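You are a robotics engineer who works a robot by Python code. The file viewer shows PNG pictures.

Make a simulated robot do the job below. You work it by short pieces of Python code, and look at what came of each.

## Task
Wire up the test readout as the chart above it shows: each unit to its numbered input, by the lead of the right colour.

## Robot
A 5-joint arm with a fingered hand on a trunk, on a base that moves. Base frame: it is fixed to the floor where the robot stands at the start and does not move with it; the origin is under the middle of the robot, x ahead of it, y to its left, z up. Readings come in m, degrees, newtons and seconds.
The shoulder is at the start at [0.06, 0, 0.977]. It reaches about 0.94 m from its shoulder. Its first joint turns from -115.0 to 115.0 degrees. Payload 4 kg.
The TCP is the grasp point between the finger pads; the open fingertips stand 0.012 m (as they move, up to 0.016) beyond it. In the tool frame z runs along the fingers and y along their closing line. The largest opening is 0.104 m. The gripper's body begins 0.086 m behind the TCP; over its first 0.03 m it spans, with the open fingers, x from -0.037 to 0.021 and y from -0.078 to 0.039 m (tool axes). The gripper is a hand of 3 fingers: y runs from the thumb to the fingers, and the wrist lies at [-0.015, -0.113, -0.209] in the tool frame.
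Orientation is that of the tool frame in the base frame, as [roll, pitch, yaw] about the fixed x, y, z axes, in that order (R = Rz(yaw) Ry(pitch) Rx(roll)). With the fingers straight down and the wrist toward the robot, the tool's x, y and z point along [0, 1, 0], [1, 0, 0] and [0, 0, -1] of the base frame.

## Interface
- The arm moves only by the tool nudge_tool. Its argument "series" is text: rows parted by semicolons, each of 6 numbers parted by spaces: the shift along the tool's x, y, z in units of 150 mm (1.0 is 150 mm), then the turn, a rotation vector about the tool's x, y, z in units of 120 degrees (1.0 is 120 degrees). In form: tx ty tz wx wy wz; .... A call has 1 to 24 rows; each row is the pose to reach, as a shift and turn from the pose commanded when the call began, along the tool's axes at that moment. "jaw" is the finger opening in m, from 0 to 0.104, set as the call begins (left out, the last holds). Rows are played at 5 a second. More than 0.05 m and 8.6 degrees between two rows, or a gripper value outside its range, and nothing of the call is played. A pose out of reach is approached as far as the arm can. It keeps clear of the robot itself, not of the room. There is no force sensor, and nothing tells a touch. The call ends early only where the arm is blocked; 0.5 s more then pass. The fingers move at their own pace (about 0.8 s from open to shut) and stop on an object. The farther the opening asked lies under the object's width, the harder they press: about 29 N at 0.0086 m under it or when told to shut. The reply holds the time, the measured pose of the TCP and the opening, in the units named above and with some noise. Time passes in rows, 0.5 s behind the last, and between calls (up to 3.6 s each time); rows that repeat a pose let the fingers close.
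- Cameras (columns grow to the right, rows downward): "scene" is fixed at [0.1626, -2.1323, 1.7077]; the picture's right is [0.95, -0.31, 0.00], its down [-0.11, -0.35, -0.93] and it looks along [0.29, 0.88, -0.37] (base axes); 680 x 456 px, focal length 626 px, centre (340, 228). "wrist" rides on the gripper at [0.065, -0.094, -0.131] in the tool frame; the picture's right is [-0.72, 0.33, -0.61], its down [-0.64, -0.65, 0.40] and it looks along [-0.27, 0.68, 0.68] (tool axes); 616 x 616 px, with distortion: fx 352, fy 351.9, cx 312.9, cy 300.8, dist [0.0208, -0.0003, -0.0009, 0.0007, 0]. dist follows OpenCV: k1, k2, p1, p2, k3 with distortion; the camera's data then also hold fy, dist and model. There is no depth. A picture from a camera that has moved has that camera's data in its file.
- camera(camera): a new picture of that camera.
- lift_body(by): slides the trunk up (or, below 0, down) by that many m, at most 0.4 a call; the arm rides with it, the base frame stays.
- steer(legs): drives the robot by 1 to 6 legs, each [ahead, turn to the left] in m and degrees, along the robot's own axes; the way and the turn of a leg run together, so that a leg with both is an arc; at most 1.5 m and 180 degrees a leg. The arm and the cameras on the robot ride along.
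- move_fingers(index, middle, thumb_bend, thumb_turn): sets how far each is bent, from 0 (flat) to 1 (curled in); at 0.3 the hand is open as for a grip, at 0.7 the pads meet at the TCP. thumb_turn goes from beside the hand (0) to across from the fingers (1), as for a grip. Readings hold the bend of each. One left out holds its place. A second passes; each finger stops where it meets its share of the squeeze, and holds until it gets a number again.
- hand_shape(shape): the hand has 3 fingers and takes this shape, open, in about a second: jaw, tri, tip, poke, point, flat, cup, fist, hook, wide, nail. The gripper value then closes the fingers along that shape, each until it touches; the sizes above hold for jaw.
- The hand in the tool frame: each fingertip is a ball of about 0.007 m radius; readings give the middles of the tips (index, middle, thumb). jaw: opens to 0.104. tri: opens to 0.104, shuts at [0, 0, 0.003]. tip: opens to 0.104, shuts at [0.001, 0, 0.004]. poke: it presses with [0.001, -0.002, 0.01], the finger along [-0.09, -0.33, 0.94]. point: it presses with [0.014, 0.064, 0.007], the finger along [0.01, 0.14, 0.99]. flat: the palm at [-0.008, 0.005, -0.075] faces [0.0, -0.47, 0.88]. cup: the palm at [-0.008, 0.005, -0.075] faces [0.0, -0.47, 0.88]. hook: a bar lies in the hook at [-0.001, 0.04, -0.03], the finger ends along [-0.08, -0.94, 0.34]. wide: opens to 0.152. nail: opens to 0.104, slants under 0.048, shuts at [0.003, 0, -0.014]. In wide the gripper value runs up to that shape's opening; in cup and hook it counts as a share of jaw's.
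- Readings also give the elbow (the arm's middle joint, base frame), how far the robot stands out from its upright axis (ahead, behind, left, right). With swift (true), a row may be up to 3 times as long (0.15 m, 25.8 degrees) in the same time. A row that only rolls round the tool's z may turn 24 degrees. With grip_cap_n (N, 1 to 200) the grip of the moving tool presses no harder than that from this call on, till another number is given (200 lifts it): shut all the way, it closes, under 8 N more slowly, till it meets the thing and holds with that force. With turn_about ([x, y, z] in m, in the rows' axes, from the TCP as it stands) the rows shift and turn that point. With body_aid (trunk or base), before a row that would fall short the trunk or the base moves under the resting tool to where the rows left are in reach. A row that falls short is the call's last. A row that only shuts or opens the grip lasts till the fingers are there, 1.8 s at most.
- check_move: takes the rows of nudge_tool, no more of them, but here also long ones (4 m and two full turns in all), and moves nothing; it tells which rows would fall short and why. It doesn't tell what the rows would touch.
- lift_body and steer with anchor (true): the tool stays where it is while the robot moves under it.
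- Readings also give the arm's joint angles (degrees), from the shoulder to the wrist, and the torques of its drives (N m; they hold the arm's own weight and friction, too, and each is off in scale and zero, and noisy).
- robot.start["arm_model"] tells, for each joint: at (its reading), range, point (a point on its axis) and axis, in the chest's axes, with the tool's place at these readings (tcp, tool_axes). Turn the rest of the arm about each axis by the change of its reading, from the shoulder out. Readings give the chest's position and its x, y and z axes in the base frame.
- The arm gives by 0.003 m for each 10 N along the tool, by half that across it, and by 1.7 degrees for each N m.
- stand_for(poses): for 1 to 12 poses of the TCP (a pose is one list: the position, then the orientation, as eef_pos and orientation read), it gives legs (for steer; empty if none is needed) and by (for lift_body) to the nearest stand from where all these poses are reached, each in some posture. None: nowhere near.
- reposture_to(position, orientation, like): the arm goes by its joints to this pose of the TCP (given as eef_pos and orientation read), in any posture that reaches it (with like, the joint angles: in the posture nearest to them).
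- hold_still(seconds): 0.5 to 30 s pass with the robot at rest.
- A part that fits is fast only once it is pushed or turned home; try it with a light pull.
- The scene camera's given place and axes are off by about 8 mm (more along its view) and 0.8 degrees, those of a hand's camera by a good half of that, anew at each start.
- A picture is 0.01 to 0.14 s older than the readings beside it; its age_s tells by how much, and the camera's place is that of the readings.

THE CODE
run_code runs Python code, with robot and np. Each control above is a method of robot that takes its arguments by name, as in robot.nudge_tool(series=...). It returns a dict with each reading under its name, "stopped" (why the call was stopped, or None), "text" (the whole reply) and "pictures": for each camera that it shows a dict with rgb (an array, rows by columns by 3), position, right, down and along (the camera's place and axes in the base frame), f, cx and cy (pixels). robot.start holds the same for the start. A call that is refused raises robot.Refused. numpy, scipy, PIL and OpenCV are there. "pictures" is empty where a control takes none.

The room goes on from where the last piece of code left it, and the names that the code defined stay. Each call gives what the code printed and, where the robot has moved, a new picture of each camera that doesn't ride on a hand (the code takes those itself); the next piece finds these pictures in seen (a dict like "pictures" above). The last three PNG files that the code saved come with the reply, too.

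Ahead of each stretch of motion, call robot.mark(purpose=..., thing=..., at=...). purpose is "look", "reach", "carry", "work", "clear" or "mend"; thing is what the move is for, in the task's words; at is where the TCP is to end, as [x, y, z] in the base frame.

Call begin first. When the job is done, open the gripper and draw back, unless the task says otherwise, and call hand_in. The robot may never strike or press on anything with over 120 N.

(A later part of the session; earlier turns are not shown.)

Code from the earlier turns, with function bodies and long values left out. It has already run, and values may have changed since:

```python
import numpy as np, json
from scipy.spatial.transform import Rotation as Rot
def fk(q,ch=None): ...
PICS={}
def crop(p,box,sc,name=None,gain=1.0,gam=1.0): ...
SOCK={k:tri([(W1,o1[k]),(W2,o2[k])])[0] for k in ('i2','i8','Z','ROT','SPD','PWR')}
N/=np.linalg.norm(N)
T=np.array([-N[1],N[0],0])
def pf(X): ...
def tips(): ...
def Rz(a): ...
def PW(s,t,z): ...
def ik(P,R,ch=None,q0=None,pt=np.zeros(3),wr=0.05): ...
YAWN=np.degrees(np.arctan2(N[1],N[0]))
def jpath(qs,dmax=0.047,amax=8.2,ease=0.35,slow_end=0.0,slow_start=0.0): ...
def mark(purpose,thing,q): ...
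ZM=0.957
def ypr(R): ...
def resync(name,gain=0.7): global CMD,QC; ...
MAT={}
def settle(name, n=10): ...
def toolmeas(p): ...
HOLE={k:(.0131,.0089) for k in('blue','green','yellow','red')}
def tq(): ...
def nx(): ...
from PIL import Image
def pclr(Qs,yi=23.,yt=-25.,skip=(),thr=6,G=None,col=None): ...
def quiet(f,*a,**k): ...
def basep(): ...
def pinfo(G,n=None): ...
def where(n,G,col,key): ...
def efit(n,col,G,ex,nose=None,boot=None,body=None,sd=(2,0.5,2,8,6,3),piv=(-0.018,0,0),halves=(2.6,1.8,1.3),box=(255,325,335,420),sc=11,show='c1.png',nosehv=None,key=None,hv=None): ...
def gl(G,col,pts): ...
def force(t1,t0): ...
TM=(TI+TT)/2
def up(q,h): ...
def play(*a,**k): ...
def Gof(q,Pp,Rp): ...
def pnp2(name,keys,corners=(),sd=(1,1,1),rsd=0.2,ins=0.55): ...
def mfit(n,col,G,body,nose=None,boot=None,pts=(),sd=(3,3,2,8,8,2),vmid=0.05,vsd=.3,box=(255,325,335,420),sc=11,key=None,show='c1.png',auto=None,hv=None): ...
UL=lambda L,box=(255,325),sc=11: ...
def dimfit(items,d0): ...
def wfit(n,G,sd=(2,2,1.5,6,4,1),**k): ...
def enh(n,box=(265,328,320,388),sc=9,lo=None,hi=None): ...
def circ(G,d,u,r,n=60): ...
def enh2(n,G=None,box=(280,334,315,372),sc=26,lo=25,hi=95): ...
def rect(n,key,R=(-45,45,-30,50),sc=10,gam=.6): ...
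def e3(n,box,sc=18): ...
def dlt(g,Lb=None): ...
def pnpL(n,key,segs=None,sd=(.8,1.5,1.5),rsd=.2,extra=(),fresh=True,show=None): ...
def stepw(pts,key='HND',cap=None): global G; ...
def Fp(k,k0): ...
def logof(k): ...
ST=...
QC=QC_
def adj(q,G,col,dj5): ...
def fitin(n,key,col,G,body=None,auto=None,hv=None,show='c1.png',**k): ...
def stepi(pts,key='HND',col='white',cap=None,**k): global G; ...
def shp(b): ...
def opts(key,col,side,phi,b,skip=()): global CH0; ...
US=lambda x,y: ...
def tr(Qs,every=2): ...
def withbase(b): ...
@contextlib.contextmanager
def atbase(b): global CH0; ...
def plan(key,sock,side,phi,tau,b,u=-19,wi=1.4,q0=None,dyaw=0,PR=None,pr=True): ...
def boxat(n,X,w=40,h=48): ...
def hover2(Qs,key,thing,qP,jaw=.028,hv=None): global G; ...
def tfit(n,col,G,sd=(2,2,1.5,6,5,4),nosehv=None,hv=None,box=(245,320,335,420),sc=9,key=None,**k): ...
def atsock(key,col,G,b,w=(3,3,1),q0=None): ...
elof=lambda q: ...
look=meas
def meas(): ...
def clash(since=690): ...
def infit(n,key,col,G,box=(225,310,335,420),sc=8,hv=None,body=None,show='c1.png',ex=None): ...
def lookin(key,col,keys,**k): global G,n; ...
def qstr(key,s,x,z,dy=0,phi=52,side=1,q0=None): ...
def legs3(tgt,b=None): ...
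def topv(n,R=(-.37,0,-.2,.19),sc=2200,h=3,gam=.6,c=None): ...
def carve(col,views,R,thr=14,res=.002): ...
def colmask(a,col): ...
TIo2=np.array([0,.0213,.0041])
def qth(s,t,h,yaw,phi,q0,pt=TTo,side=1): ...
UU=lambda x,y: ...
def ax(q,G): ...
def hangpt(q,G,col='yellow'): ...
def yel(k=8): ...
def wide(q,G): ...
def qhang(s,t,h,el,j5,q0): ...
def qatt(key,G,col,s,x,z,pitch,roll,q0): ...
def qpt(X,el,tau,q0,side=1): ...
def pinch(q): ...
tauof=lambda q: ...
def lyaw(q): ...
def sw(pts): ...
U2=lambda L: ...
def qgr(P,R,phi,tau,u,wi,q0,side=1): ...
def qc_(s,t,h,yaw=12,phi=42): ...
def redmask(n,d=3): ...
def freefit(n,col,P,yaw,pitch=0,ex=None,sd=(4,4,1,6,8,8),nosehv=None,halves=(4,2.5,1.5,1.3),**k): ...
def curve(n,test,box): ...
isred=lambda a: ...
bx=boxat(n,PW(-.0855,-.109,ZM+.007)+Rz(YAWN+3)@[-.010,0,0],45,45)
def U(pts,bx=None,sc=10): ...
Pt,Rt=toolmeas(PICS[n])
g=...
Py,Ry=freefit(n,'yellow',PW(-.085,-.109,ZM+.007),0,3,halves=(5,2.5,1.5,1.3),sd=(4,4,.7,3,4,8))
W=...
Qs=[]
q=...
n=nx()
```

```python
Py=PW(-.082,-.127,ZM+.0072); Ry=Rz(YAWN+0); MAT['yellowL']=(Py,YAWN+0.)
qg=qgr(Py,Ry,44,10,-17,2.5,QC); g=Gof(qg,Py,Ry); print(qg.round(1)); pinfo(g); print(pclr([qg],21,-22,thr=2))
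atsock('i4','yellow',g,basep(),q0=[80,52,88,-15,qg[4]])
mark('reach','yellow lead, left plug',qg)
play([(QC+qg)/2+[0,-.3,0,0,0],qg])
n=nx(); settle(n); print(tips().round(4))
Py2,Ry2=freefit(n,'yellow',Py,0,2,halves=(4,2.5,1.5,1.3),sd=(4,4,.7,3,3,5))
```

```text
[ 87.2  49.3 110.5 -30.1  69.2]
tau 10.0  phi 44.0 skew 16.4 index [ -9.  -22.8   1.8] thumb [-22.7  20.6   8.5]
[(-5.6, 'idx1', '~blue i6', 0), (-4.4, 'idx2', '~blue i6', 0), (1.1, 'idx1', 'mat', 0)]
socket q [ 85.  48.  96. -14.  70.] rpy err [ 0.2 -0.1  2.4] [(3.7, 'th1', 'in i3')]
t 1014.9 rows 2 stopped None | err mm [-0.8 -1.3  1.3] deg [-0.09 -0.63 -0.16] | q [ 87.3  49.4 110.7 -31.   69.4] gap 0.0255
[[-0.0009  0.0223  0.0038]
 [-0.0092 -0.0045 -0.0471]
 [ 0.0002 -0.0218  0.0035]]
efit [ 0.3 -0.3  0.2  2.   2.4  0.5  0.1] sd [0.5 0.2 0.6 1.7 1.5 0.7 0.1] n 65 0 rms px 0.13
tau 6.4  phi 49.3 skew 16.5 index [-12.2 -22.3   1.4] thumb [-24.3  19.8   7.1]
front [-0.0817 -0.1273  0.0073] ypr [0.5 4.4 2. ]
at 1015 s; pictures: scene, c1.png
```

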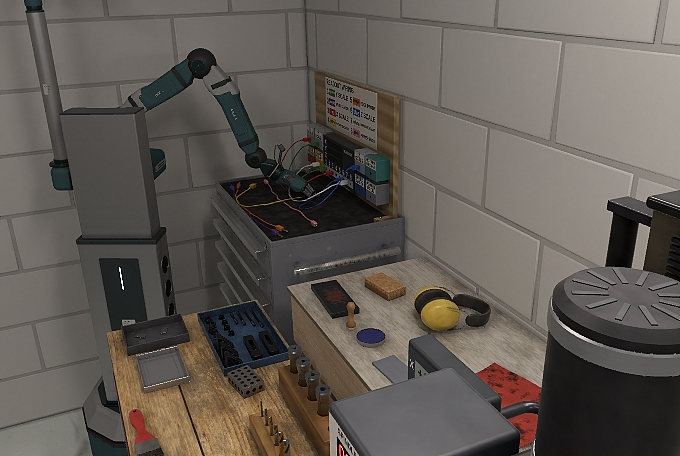

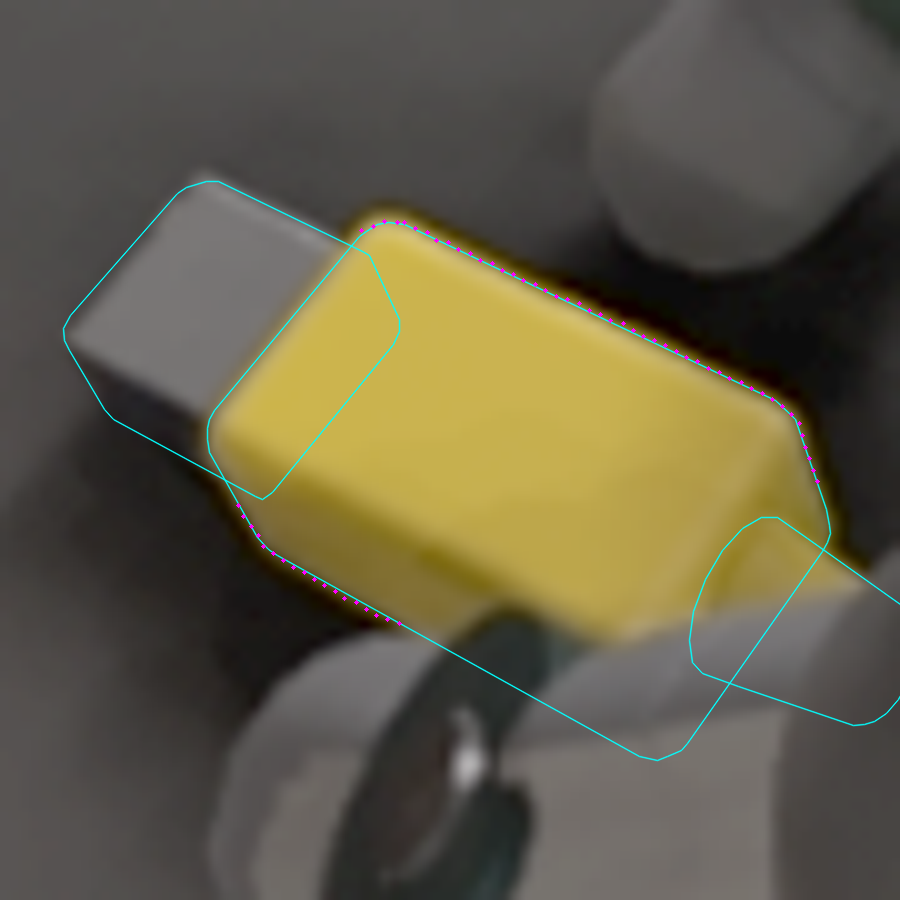

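```python
resync(n,1)
Py=Py2.copy(); Py[2]=ZM+.0070; Ry=Rz(YAWN)@Rot.from_euler('ZYX',[.5,4,0],degrees=True).as_matrix()
qg=qgr(Py,Ry,50,10,-17.5,.8,QC); g=Gof(qg,Py,Ry); print(qg.round(1)); pinfo(g); print(pclr([qg],15,-16,thr=2,skip=('yellowL',)))
atsock('i4','yellow',g,basep(),q0=[80,52,88,-15,qg[4]])
play([qg],jaw=.021,cap=6.5); play([qg],jaw=0,cap=6.5)
n=nx(); settle(n); G=tfit(n,'yellow',g,nosehv=(-.33,-.33,-.33))
print(ST['finger_gap']); atsock('i4','yellow',G,basep(),q0=[80,52,88,-15,qg[4]])
```

```text
[ 87.2  49.7 110.8 -31.6  71.9]
tau 10.0  phi 50.0 skew 15.2 index [-11.9 -21.7  -1.5] thumb [-23.   20.2   6.9]
[(-2.5, 'idx2', '~blue i6', 0), (-2.4, 'idx1', '~blue i6', 0), (1.1, 'idx1', 'mat', 0)]
socket q [ 85.  49.  98. -22.  74.] rpy err [ 0.1 -0.1  1.8] [(3.3, 'th1', 'in i3')]
t 1015.6 rows 1 stopped None | err mm [-0.2  0.1 -0.8] deg [ 0.16  0.24 -0.06] | q [ 87.2  50.  110.5 -31.2  72. ] gap 0.022
t 1016.7 rows 1 stopped None | err mm [0.5 1.1 0.3] deg [ 0.15  0.14 -0.01] | q [ 87.2  49.9 110.5 -31.2  72. ] gap 0.0111
tfit [ 0.6 -0.  -0.4 -2.4 -1.4  3.3 -0.3] sd [0.6 0.4 0.9 3.  1.6 0.6 0.2] n 24 13 rms px 0.63
tau 12.6  phi 49.2 skew 11.7 index [-14.5 -13.1   0.2] thumb [-21.5  12.7   6.8]
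0.0111
socket q [ 85.  48.  97. -18.  76.] rpy err [ 0.3 -0.1  3.7] []
at 1017 s; pictures: scene, c1.png
```

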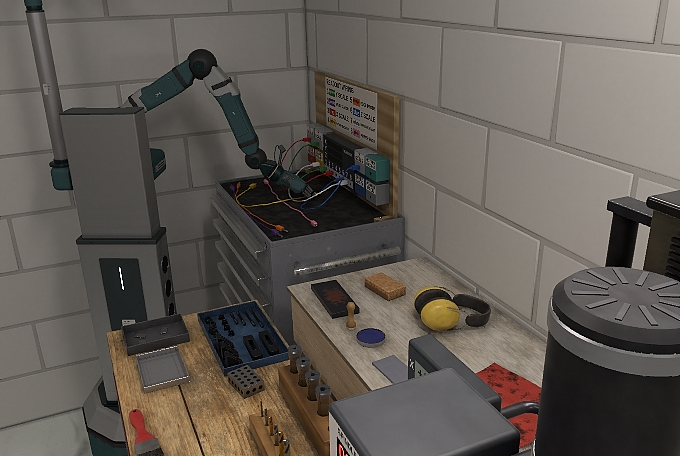

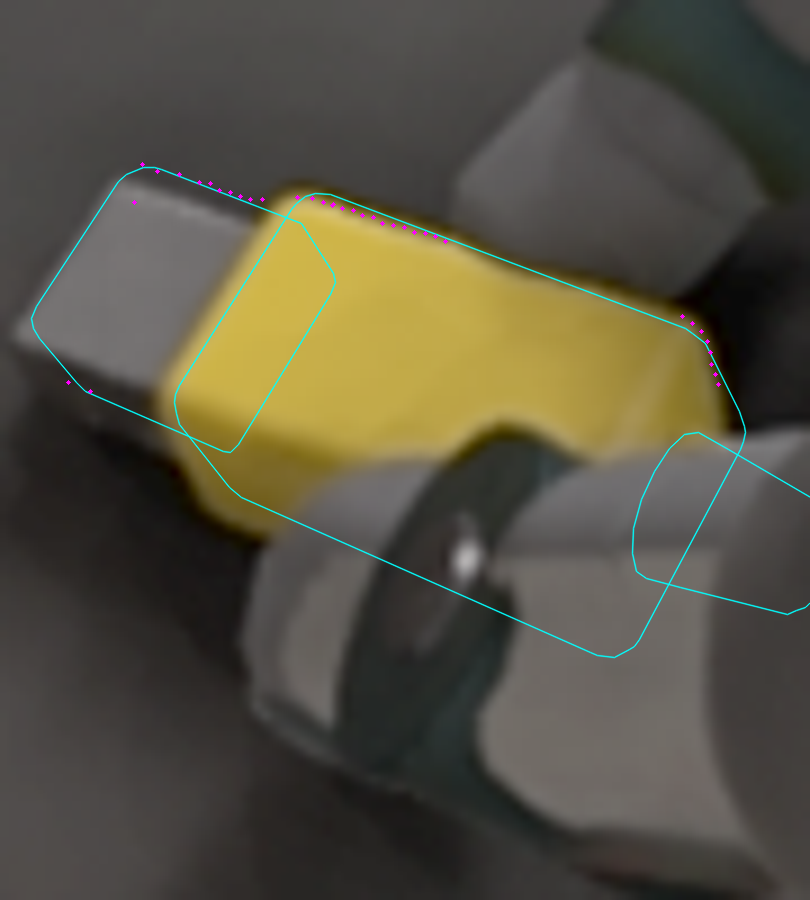

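```python
bx=(245,320,335,420)
G=tfit(n,'yellow',G,body=U([(300,187),(360,208),(430,232),(560,274),(640,298),(690,318),(712,352),(724,410),(160,400),(178,452),(200,500),(245,528),(215,292),(258,222)],bx,9),nose=U([(120,178),(180,198),(240,218),(70,250),(15,330),(100,432),(150,455)][:5],bx,9),sd=(3,2,1.5,8,6,5),halves=(1.6,1.3))
atsock('i4','yellow',G,basep(),q0=[80,52,88,-15,qg[4]])
```

```text
tfit [ 0.4  0.4  0.8  8.  -0.   3.   0.3] sd [0.4 0.3 0.8 2.2 1.2 0.6 0.1] n 50 5 rms px 0.32
tau 4.5  phi 49.8 skew 8.8 index [-15.6 -13.6   1.2] thumb [-21.2  13.2   4.2]
socket q [ 85.  49.  98. -24.  68.] rpy err [ 0.7 -0.4 11. ] []
at 1017 s; pictures: c1.png
```

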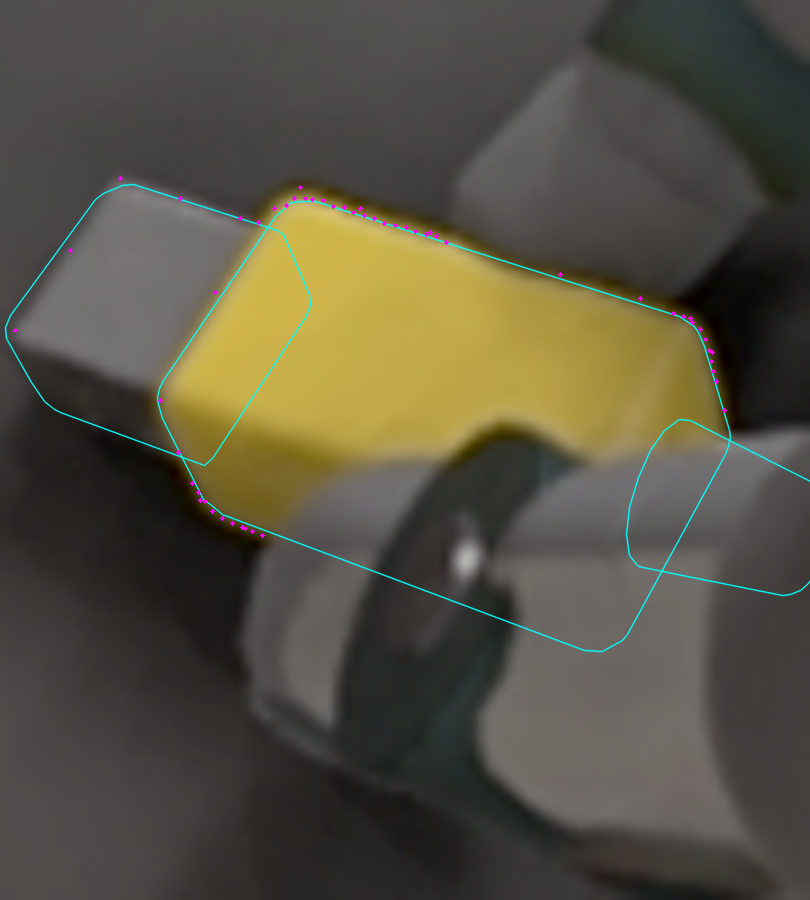

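```python
print(HOLE)
MAT.pop('yellowL',None)
for pit,rl in ((0,0),(-6,0),(-6,3),(-6,-3),(-4,3)):
    q=qatt('i4',G,'yellow',0,0,0,pit,rl,[85,49,98,-24,68]); print(pit,rl,q.round(0),ypr(Rz(YAWN).T@fk(q)[1]@G[1]))
qS=qatt('i4',G,'yellow',-10,1.5,0,-4,2,[85,49,98,-24,68])
q1=up(QC,14); q2=qatt('i4',G,'yellow',-48,2,-14,-1,2,qS)
Qs=[up(QC,5)]+jpath([up(QC,5),q1,q2,qS],dmax=.022,slow_end=.008); print(len(Qs),pclr(Qs,14,-14,thr=3,G=G,col='yellow'))
```

```text
{'blue': (0.0131, 0.0089), 'green': (0.0131, 0.0089), 'yellow': (0.0131, 0.0089), 'red': (0.0131, 0.0089), 'white': (0.0137, 0.0055), 'pink': (0.0065, 0.0065), 'orange': (0.0073, 0.0073), 'purple': (0.0073, 0.0073)}
0 0 [ 85.  48. 101. -25.  67.] [11.1  0.   0. ]
-6 0 [ 85.  50. 103. -34.  71.] [ 9.3 -6.  -0. ]
-6 3 [ 85.  50. 103. -32.  74.] [ 7.6 -6.   3. ]
-6 -3 [ 85.  50. 103. -37.  68.] [10.8 -6.  -3. ]
-4 3 [ 85.  49. 102. -29.  73.] [ 8.2 -4.   3. ]
7 [(0.9, 'idx1', '~blue i6', 0), (1.9, 'idx2', '~blue i6', 0)]
at 1017 s; pictures: none, as the robot has not moved
```

```python
mark('carry','yellow lead, left plug to input 4',qS)
play(Qs); T0=tq()
e=look('i4','yellow',['i5','i8','SPD'])
```

```text
t 1018.5 rows 7 stopped None | err mm [-0.4  1.7 -2.4] deg [0.09 0.18 0.15] | q [ 85.6  48.4 104.  -30.9  72. ] gap 0.0103
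force [ 0.  0. -0.] gap 0.0103
pnp [ 0.1   0.02  0.2   0.08 -0.    0.05] res px [-0.01  0.03  0.02 -0.1  -0.01  0.07]
tfit [ 0.5 -0.2  0.2 -2.6  2.9  2.7  0.1] sd [0.3 0.3 0.6 1.5 0.8 0.5 0.1] n 34 31 rms px 0.35
tau 6.7  phi 52.9 skew 6.3 index [-16.6 -13.    1.2] thumb [-21.   13.1   3.4]
tip (s,right,up) [-9.67 -1.98 -3.17] ypr [11.3 -1.  -0.6]
at 1018 s; pictures: scene, c1.png
```

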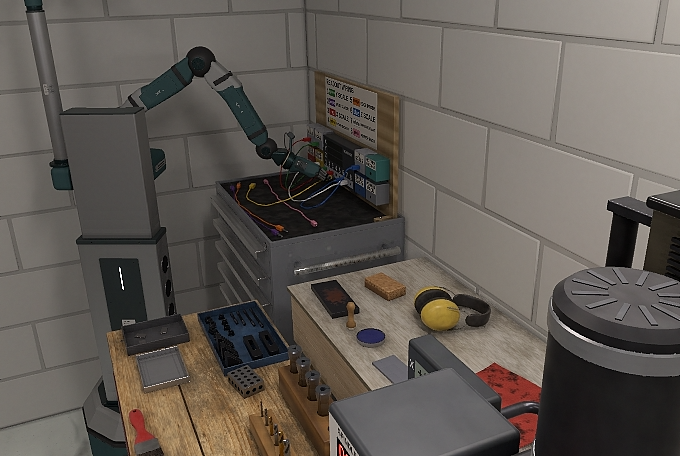

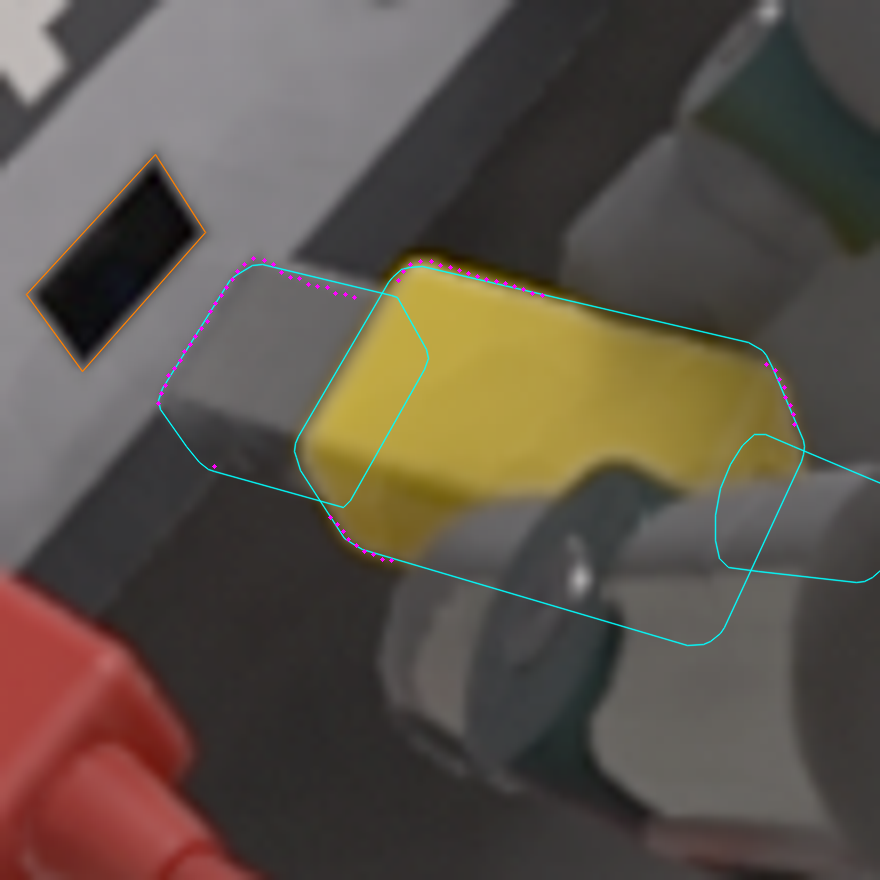

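```python
resync(n,1)
qa=qatt('i4',G,'yellow',-6,1.1,-.8,-4.5,2.2,QC); qb=qatt('i4',G,'yellow',-3,.7,-.5,-5.5,3,qa); print(ypr(Rz(YAWN).T@fk(qb)[1]@G[1]),pclr([qb],14,-14,thr=3))
mark('work','yellow lead: plug into input 4',qb)
play([qa,qb]); e=look('i4','yellow',['i5','i8','SPD'])
```

```text
[ 8.  -5.5  3. ] []
t 1019.3 rows 2 stopped None | err mm [ 0.9 -0.9 -0.1] deg [0.05 0.08 0.01] | q [ 85.4  49.9 103.3 -33.5  78.4] gap 0.0103
settled after 3
force [ 0.4  0.1 -0. ] gap 0.0103
pnp [-0.33 -0.18  0.05  0.03  0.   -0.05] res px [-0.    0.02  0.01 -0.05 -0.    0.03]
tfit [-0.2  0.   1.   0.5 -2.6  3.6 -0.2] sd [0.3 0.3 0.5 2.  0.9 0.5 0.1] n 34 30 rms px 0.51
tau 6.3  phi 50.8 skew 2.4 index [-17.3 -13.1   0.3] thumb [-19.9  13.3   2.4]
tip (s,right,up) [-3.4  -0.05  2.3 ] ypr [11.4 -8.2  3.3]
at 1019 s; pictures: scene, c1.png
```

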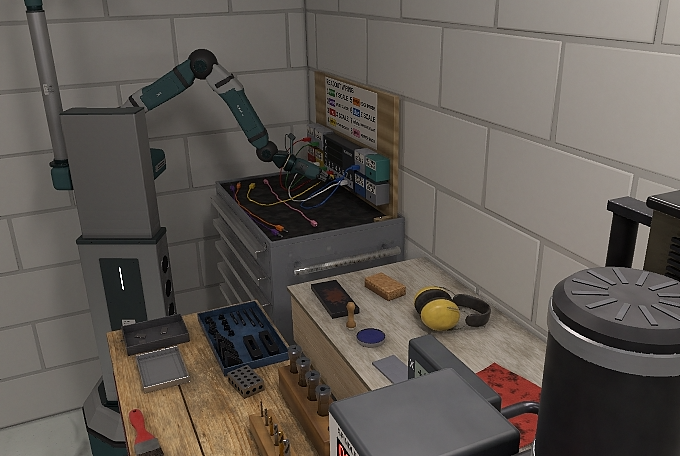

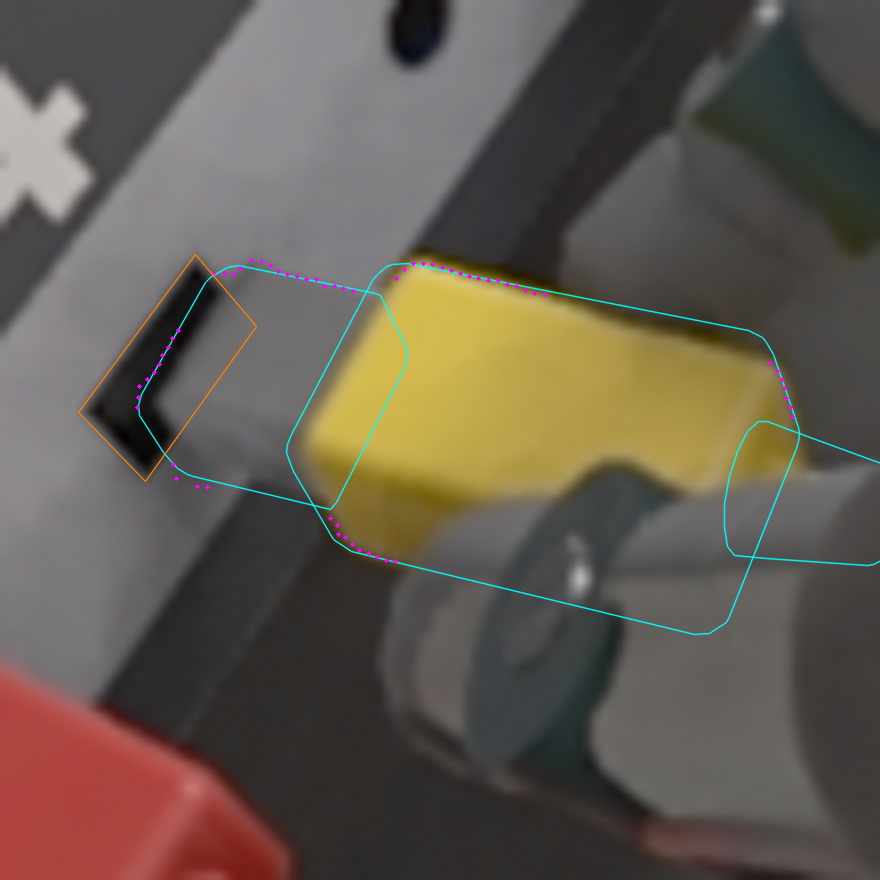

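```python
bx=(225,310,335,420)
G=tfit(n,'yellow',G,nose=U([(223,288),(205,315),(186,347),(168,380),(160,402),(176,436),(300,278),(350,290)],bx,8),body=U([(305,440),(322,490),(345,360),(375,305),(620,318),(700,338),(760,357)],bx,8),sd=(3,2,1.5,6,6,6),halves=(2,1.3),key='i4',box=bx,sc=8,vsd=.4)
e=where(n,G,'yellow','i4')
```

```text
tfit [-0.2  0.2 -1.2 -0.6  0.9 -3.9  0.1] sd [0.3 0.4 0.7 2.  0.9 0.5 0.1] n 43 8 rms px 0.30
tau 6.9  phi 51.2 skew 6.5 index [-16.2 -13.2   1.4] thumb [-20.6  12.9   3.7]
tip (s,right,up) [-3.04  1.75  0.52] ypr [ 7.5 -7.1  3.2]
at 1019 s; pictures: c1.png
```

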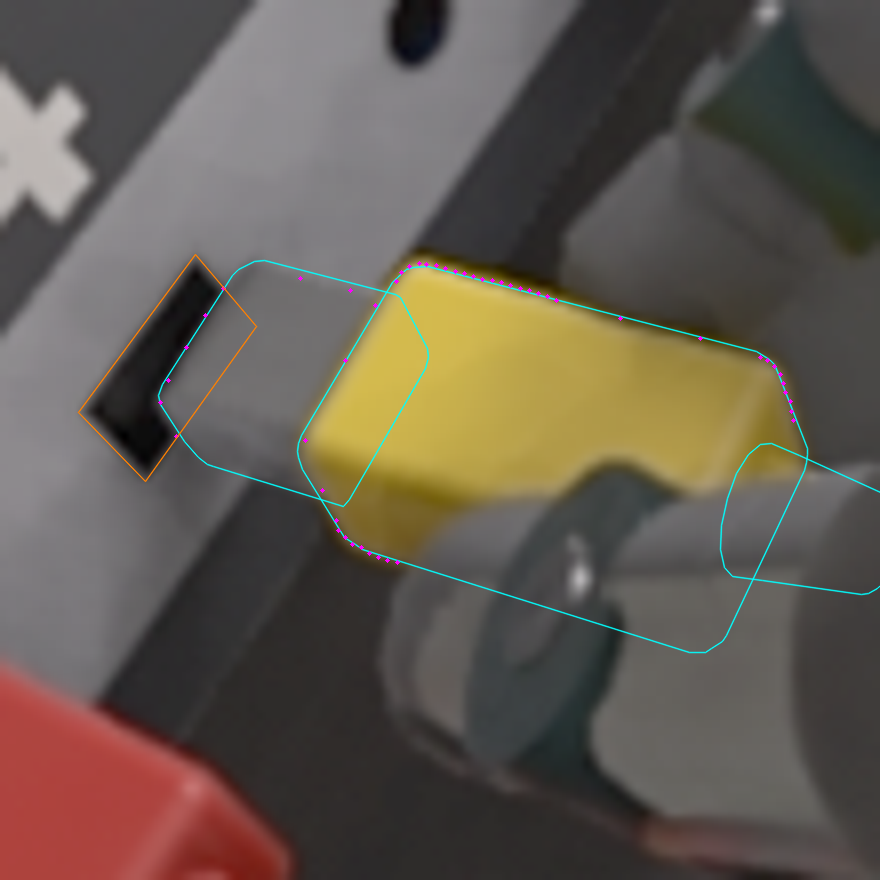

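```python
T0=tq()
Qs=gl(G,'yellow',[(1,-1.1,-.55),(3,-1.45,-.35),(5,-1.75,-.1),(7,-2.05,.1)])
play(Qs); lookin('i4','yellow',['i5','i8','SPD'])
```

```text
t 1020.5 rows 4 stopped None | err mm [-0.4 -1.1 -0.6] deg [ 0.02  0.11 -0.11] | q [ 85.1  50.5 102.2 -32.9  78.5] gap 0.0103
force [-0.   1.1 -0.9] gap 0.0103
pnp [-0.58 -0.47  0.42  0.01 -0.02 -0.06] res px [-0.01  0.04  0.04 -0.13 -0.02  0.07]
depth,yaw,pitch,roll [ 2.   7.2 -7.9  8.1] sd [0.4 0.8 1.9 1.9] off [-0.05  0.1 ] n 32 cost 5.3 TCP [-31.2   6.3   0.3]
tau 2.3  phi 50.5 skew 6.8 index [-15.1 -12.8   3. ] thumb [-19.8  12.    2.9]
at 1020 s; pictures: scene, c1.png
```

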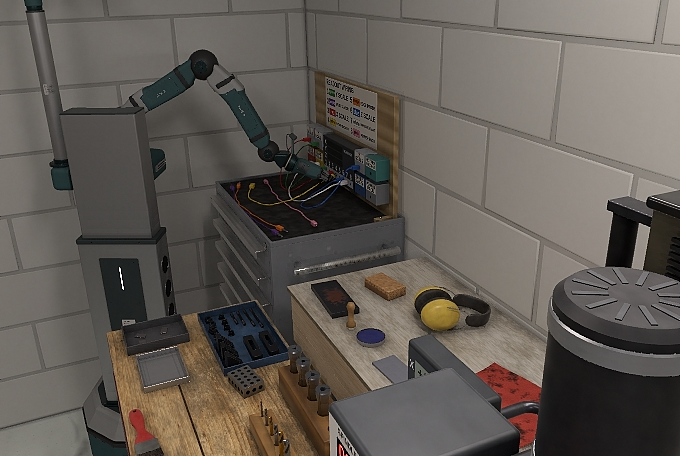

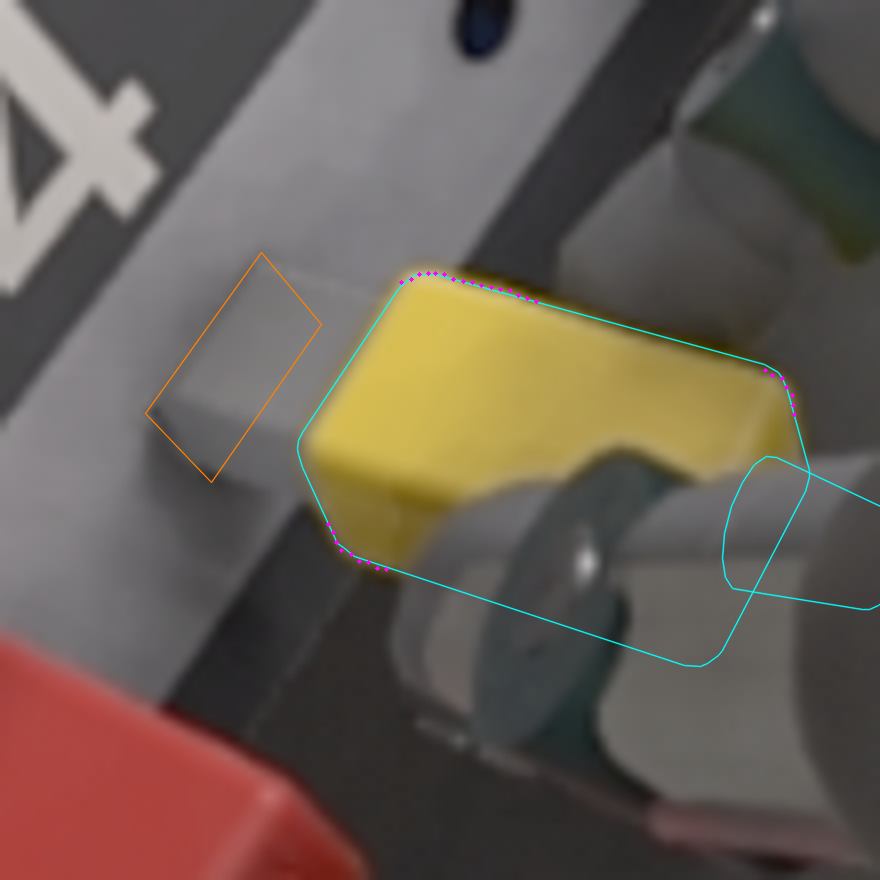

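```python
def hm(pts):
    "offsets (s,right,up) in mm of the pinch, last two joints following so that the hand keeps its attitude"
    P,R=fk(QC); out=[]; q=QC
    for a,b,c_ in pts: q=ik(P+R@TM+(a*N-b*T+np.array([0,0,c_]))/1000,R,q0=q,pt=TM,wr=.01)[0]; out.append(q)
    return out
play(hm([(1.5,-.7,.6),(3,-1.6,1.2),(4,-2.6,1.6)]),cap=9); lookin('i4','yellow',['i5','i8','SPD'])
```

```text
t 1021.5 rows 3 stopped None | err mm [-1.1 -2.6  0.3] deg [ 0.07  0.04 -0.19] | q [ 84.9  50.4 101.6 -32.3  78.7] gap 0.0078
settled after 2
force [-5.9  1.8  1.5] gap 0.0078
pnp [-0.29 -0.31 -0.06  0.01  0.01 -0.01] res px [ 0.    0.    0.02 -0.01 -0.01  0.01]
depth,yaw,pitch,roll [ 3.   6.5 -3.6  3.7] sd [0.5 0.8 1.9 2. ] off [ 0.04 -0.06] n 23 cost 2.8 TCP [-28.3   5.    3. ]
tau 6.4  phi 54.6 skew 8.4 index [-12.9 -11.5   2.6] thumb [-18.1  10.5   3.5]
at 1022 s; pictures: scene, c1.png
```

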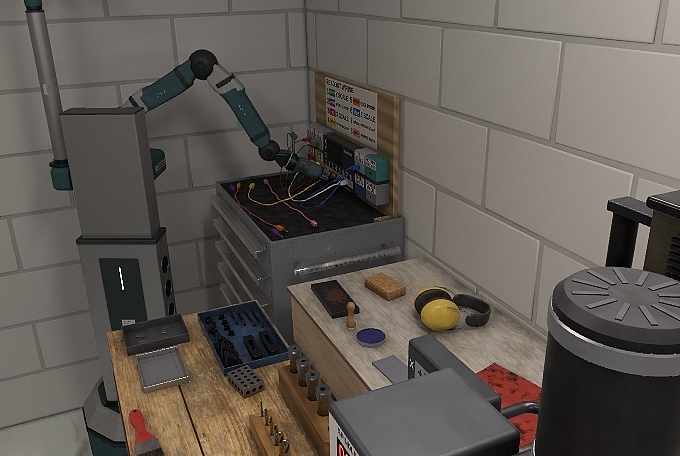

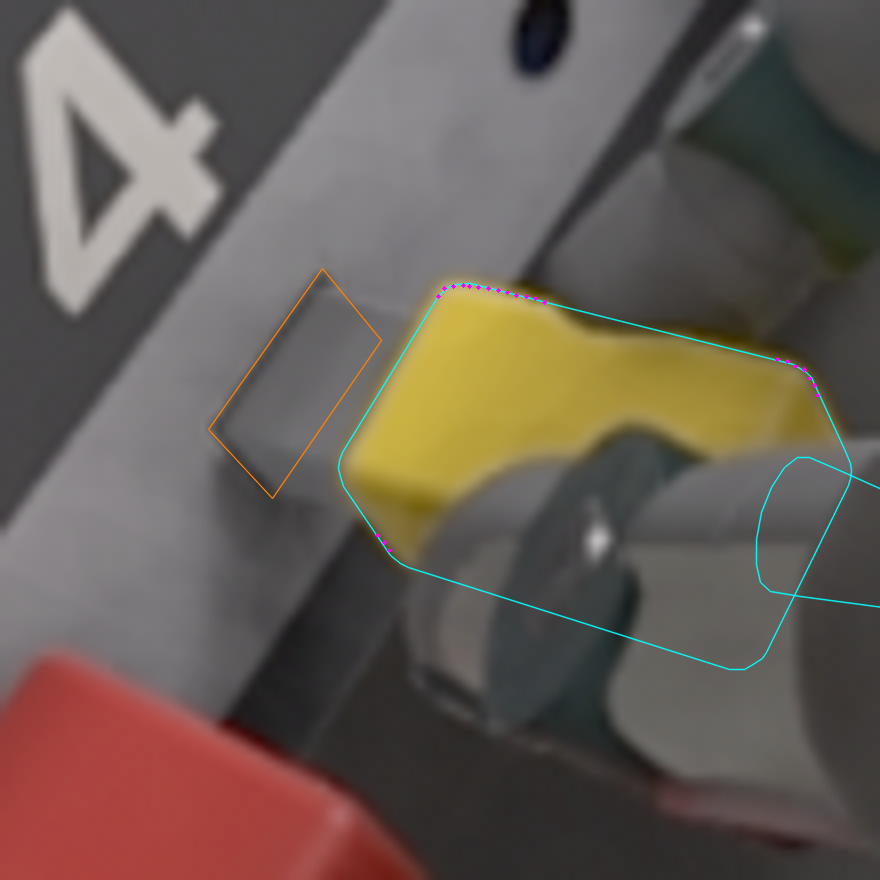

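```python
play(hm([(-.3,-1.6,-.2),(-.3,-3.2,-.4),(0,-4.4,-.6)])); lookin('i4','yellow',['i5','i8','SPD'])
```

```text
t 1022.4 rows 3 stopped None | err mm [-1.7 -3.7 -0.9] deg [-0.13  0.18 -0.21] | q [ 84.7  50.4 101.9 -32.5  78.6] gap 0.0079
settled after 5
force [-2.8  6.  -1.4] gap 0.0079
pnp [-0.04 -0.77  0.76  0.03 -0.03 -0.02] res px [-0.03  0.    0.08 -0.07 -0.05  0.04]
depth,yaw,pitch,roll [ 3.   1.2 -4.8  1. ] sd [0.5 0.8 2.  1.7] off [ 0.12 -0.06] n 23 cost 2.6 TCP [-28.6   2.2   2.3]
tau 9.9  phi 52.3 skew 13.6 index [-11.9 -10.9   1.9] thumb [-18.4  10.6   4.8]
at 1022 s; pictures: scene, c1.png
```

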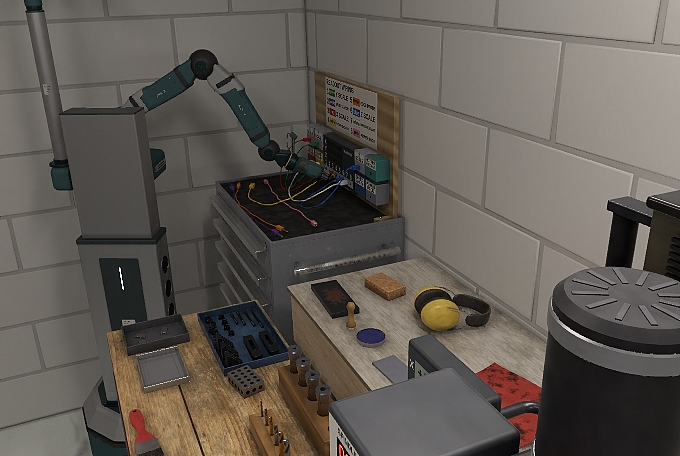

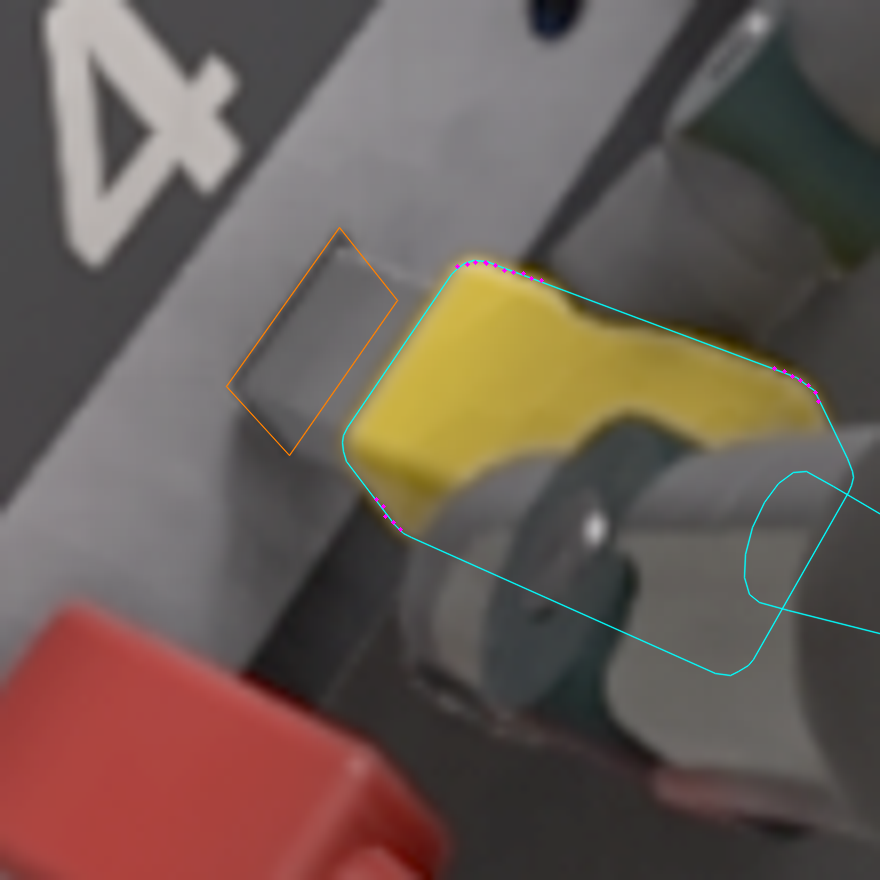

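```python
play(hm([(2,0,.5),(4,.2,1.0),(6,.5,1.3)])); lookin('i4','yellow',['i5','i8','SPD'])
```

```text
t 1023.2 rows 3 stopped None | err mm [-2.5 -4.2  0.2] deg [-0.09  0.34 -0.21] | q [ 84.6  50.6 100.9 -31.6  78.7] gap 0.0081
force [-10.4   5.1   1.6] gap 0.0081
pnp [-0.48 -0.16  0.09  0.02  0.   -0.05] res px [ 0.    0.04  0.   -0.1   0.01  0.06]
depth,yaw,pitch,roll [ 6.8  1.5 -2.4  1.2] sd [0.4 0.7 1.9 1.8] off [ 0.07 -0.04] n 22 cost 1.1 TCP [-24.1   2.4   3.8]
tau 9.2  phi 54.7 skew 13.8 index [-11.3 -11.1   2.3] thumb [-17.9  10.5   4.9]
at 1023 s; pictures: scene, c1.png
```

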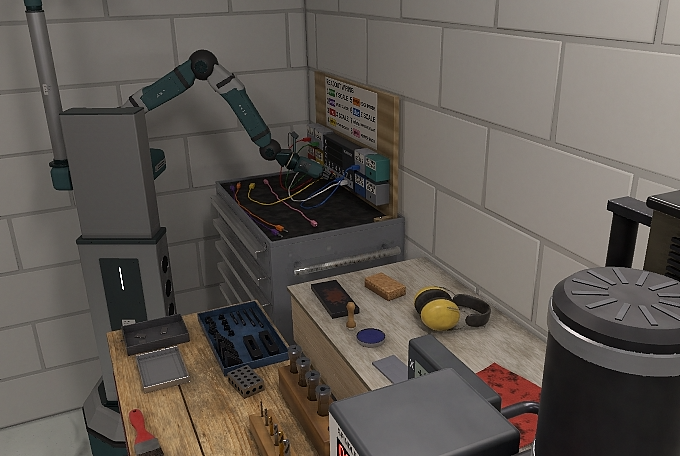

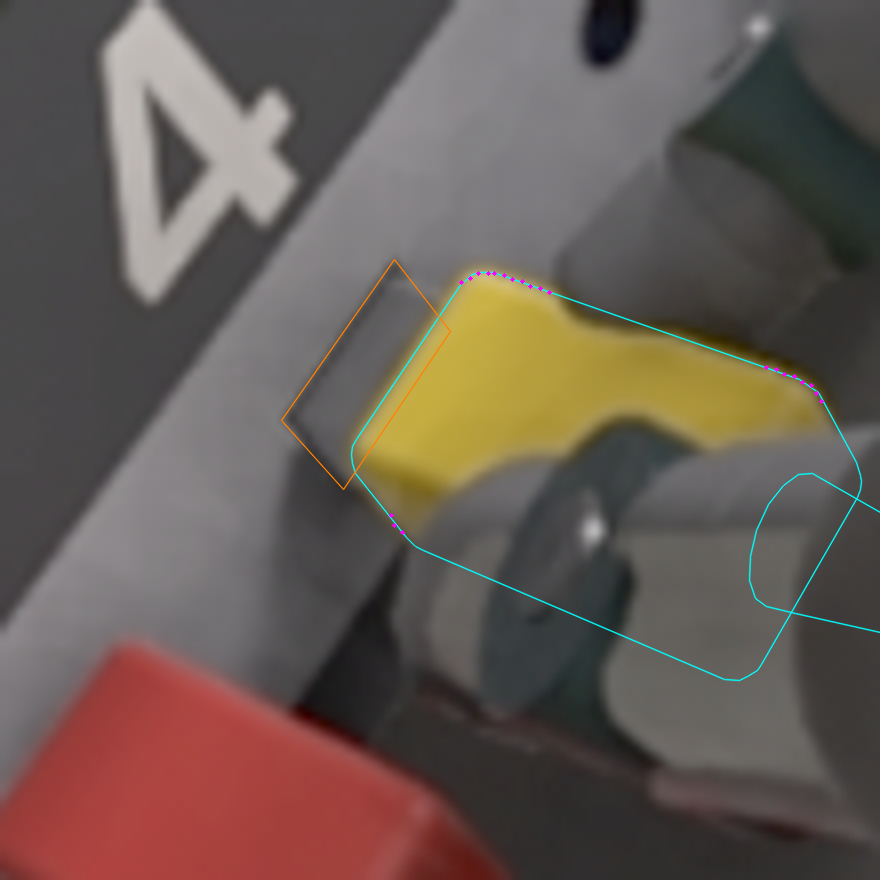

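```python
play(hm([(2,.2,0),(4,.5,.1),(6,.8,.2),(7.5,1,.2)]),cap=12); lookin('i4','yellow',['i5','i8','SPD'])
```

```text
t 1024.3 rows 4 stopped None | err mm [-1.7 -3.8  1.1] deg [-0.08  0.3  -0.25] | q [ 84.4  51.2  99.3 -30.6  78.8] gap 0.0075
settled after 2
force [-12.    4.2   1.8] gap 0.0075
pnp [ 4.42 -3.65  0.67  1.1   0.07 -1.49] res px [-0.6  -0.88  1.29  1.8  -0.69 -0.95]
depth,yaw,pitch,roll [19.6 -3.7 -3.4  3.9] sd [0.5 3.1 3.9 3.9] off [-0.1   0.03] n 4 cost 2.2 TCP [-11.1   6.6   5.3]
tau 8.3  phi 53.0 skew 17.3 index [-10.3 -14.9   3.7] thumb [-19.    4.9   4.6]
at 1024 s; pictures: scene, c1.png
```

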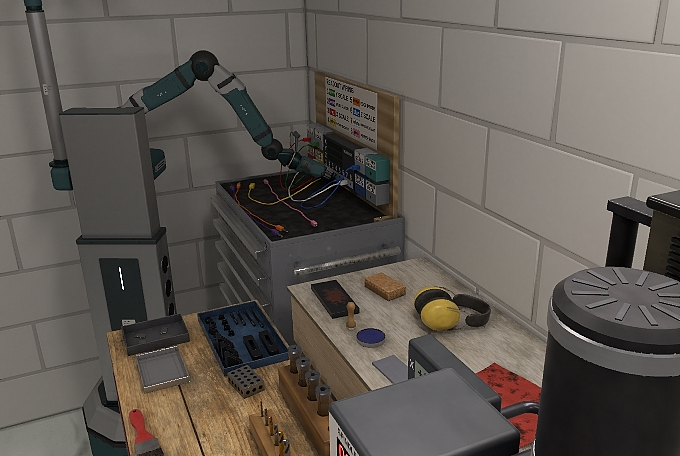

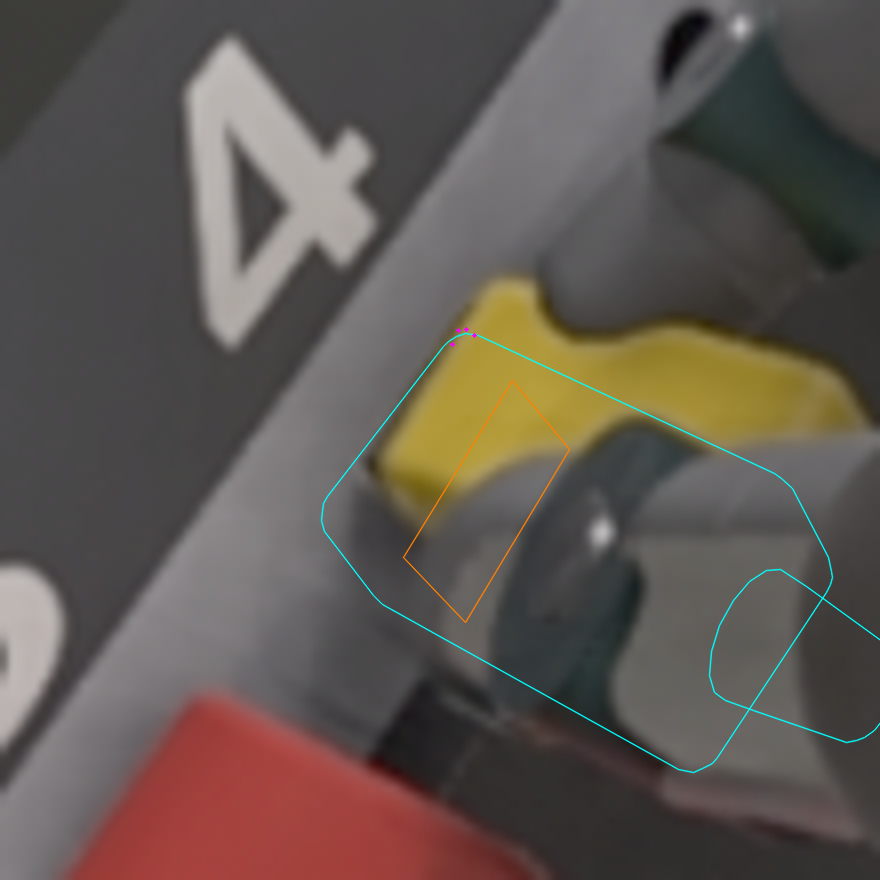

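```python
pnp2(n,['i8','SPD','PWR'],sd=(1,1,1),rsd=.15); Pt,Rt=toolmeas(PICS[n])
G=(Rt.T@(SOCK['i4']-N*.002-Pt),Rt.T@Rz(YAWN))
G=infit(n,'i4','yellow',G,body=U([(505,280),(480,298),(450,345),(415,400),(380,460),(398,490),(700,322),(760,343),(825,368),(850,395),(868,425)],(225,310),8))
crop(PICS[n],(150,200,400,480),4,'c2.png',gam=.6)
```

```text
pnp [-1.44 -0.23 -0.17 -0.07 -0.   -0.12] res px [ 0.04  0.01 -0.03  0.06  0.03 -0.07]
depth,yaw,pitch,roll [11.4  3.4  2.1  1.1] sd [0.3 0.8 1.7 1.9] off [-0.34  0.14] n 25 cost 9.2 TCP [-16.9   3.1   4.4]
tau 8.1  phi 59.7 skew 12.7 index [ -9.5 -10.4   1.5] thumb [-16.3  10.1   2.2]
at 1024 s; pictures: c1.png, c2.png
```

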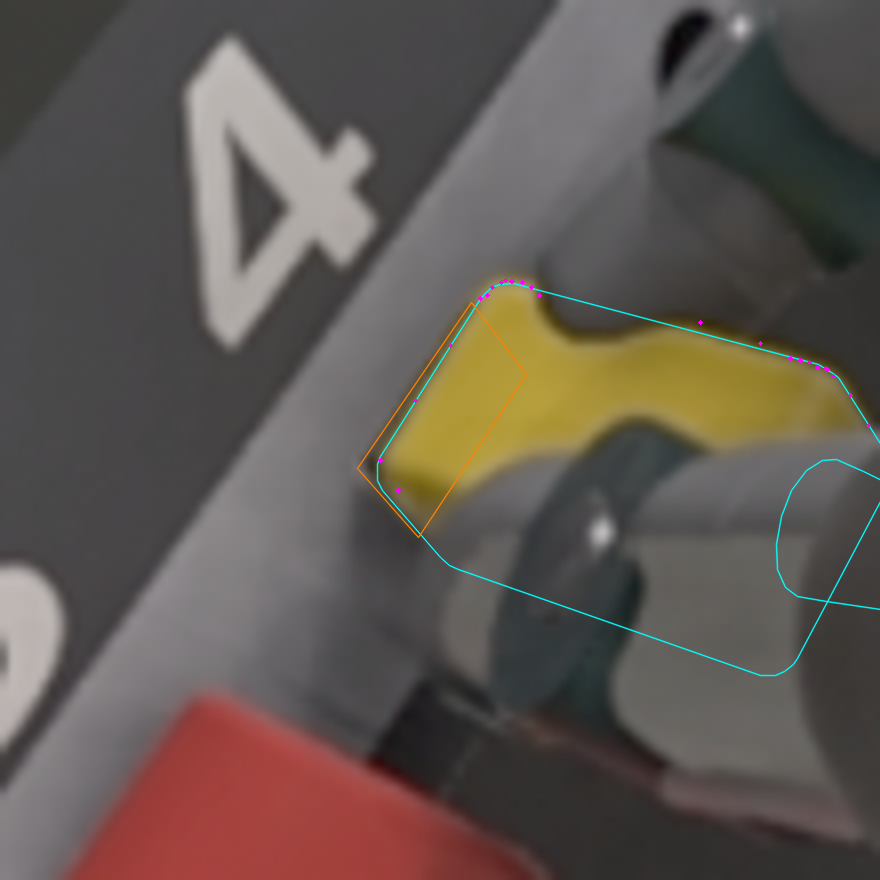

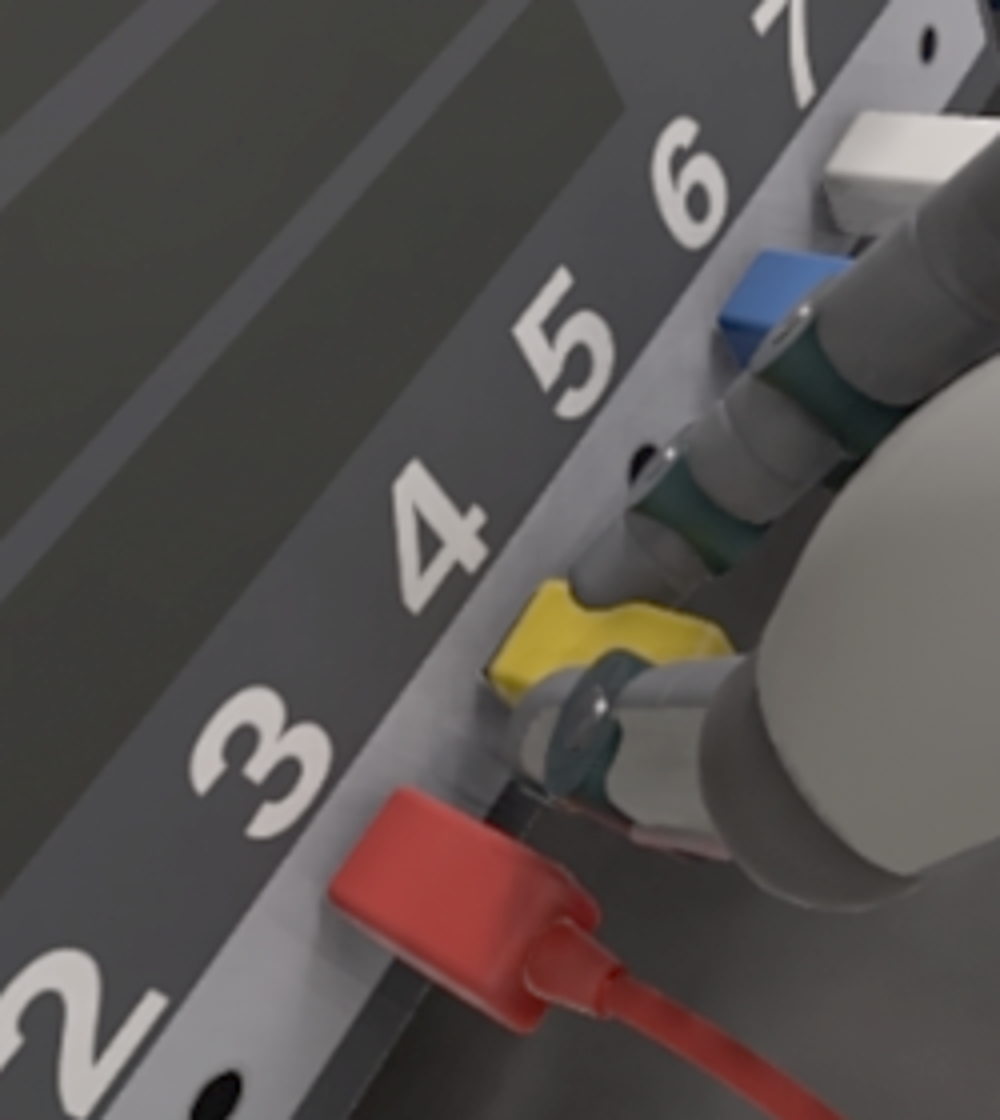

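```python
play(hm([(1.8,0,-.2),(3.5,0,-.4),(5,0,-.6)]),cap=17)
n=nx(); settle(n); print(force(tq(),T0),ST['finger_gap']); pnp2(n,['i2','i8','SPD'],sd=(1,1,1),rsd=.2); G=infit(n,'i4','yellow',G)
```

```text
t 1025.1 rows 3 stopped None | err mm [-5.8 -4.4  0.4] deg [ 0.03  0.46 -0.27] | q [ 84.3  51.6  98.5 -30.   78.9] gap 0.0077
settled after 2
[-20.6   3.7   2.4] 0.0077
pnp [-0.8  -0.44  0.25  0.04  0.   -0.01] res px [ 0.    0.01  0.01 -0.09  0.    0.06]
depth,yaw,pitch,roll [13.1  3.8  1.6  2.1] sd [0.5 0.8 2.  3.8] off [-0.14  0.07] n 11 cost 1.0 TCP [-15.6   3.2   3.7]
tau 7.6  phi 59.1 skew 12.4 index [-8.7 -9.   3.3] thumb [-16.7  10.1   3.7]
at 1025 s; pictures: scene, c1.png
```

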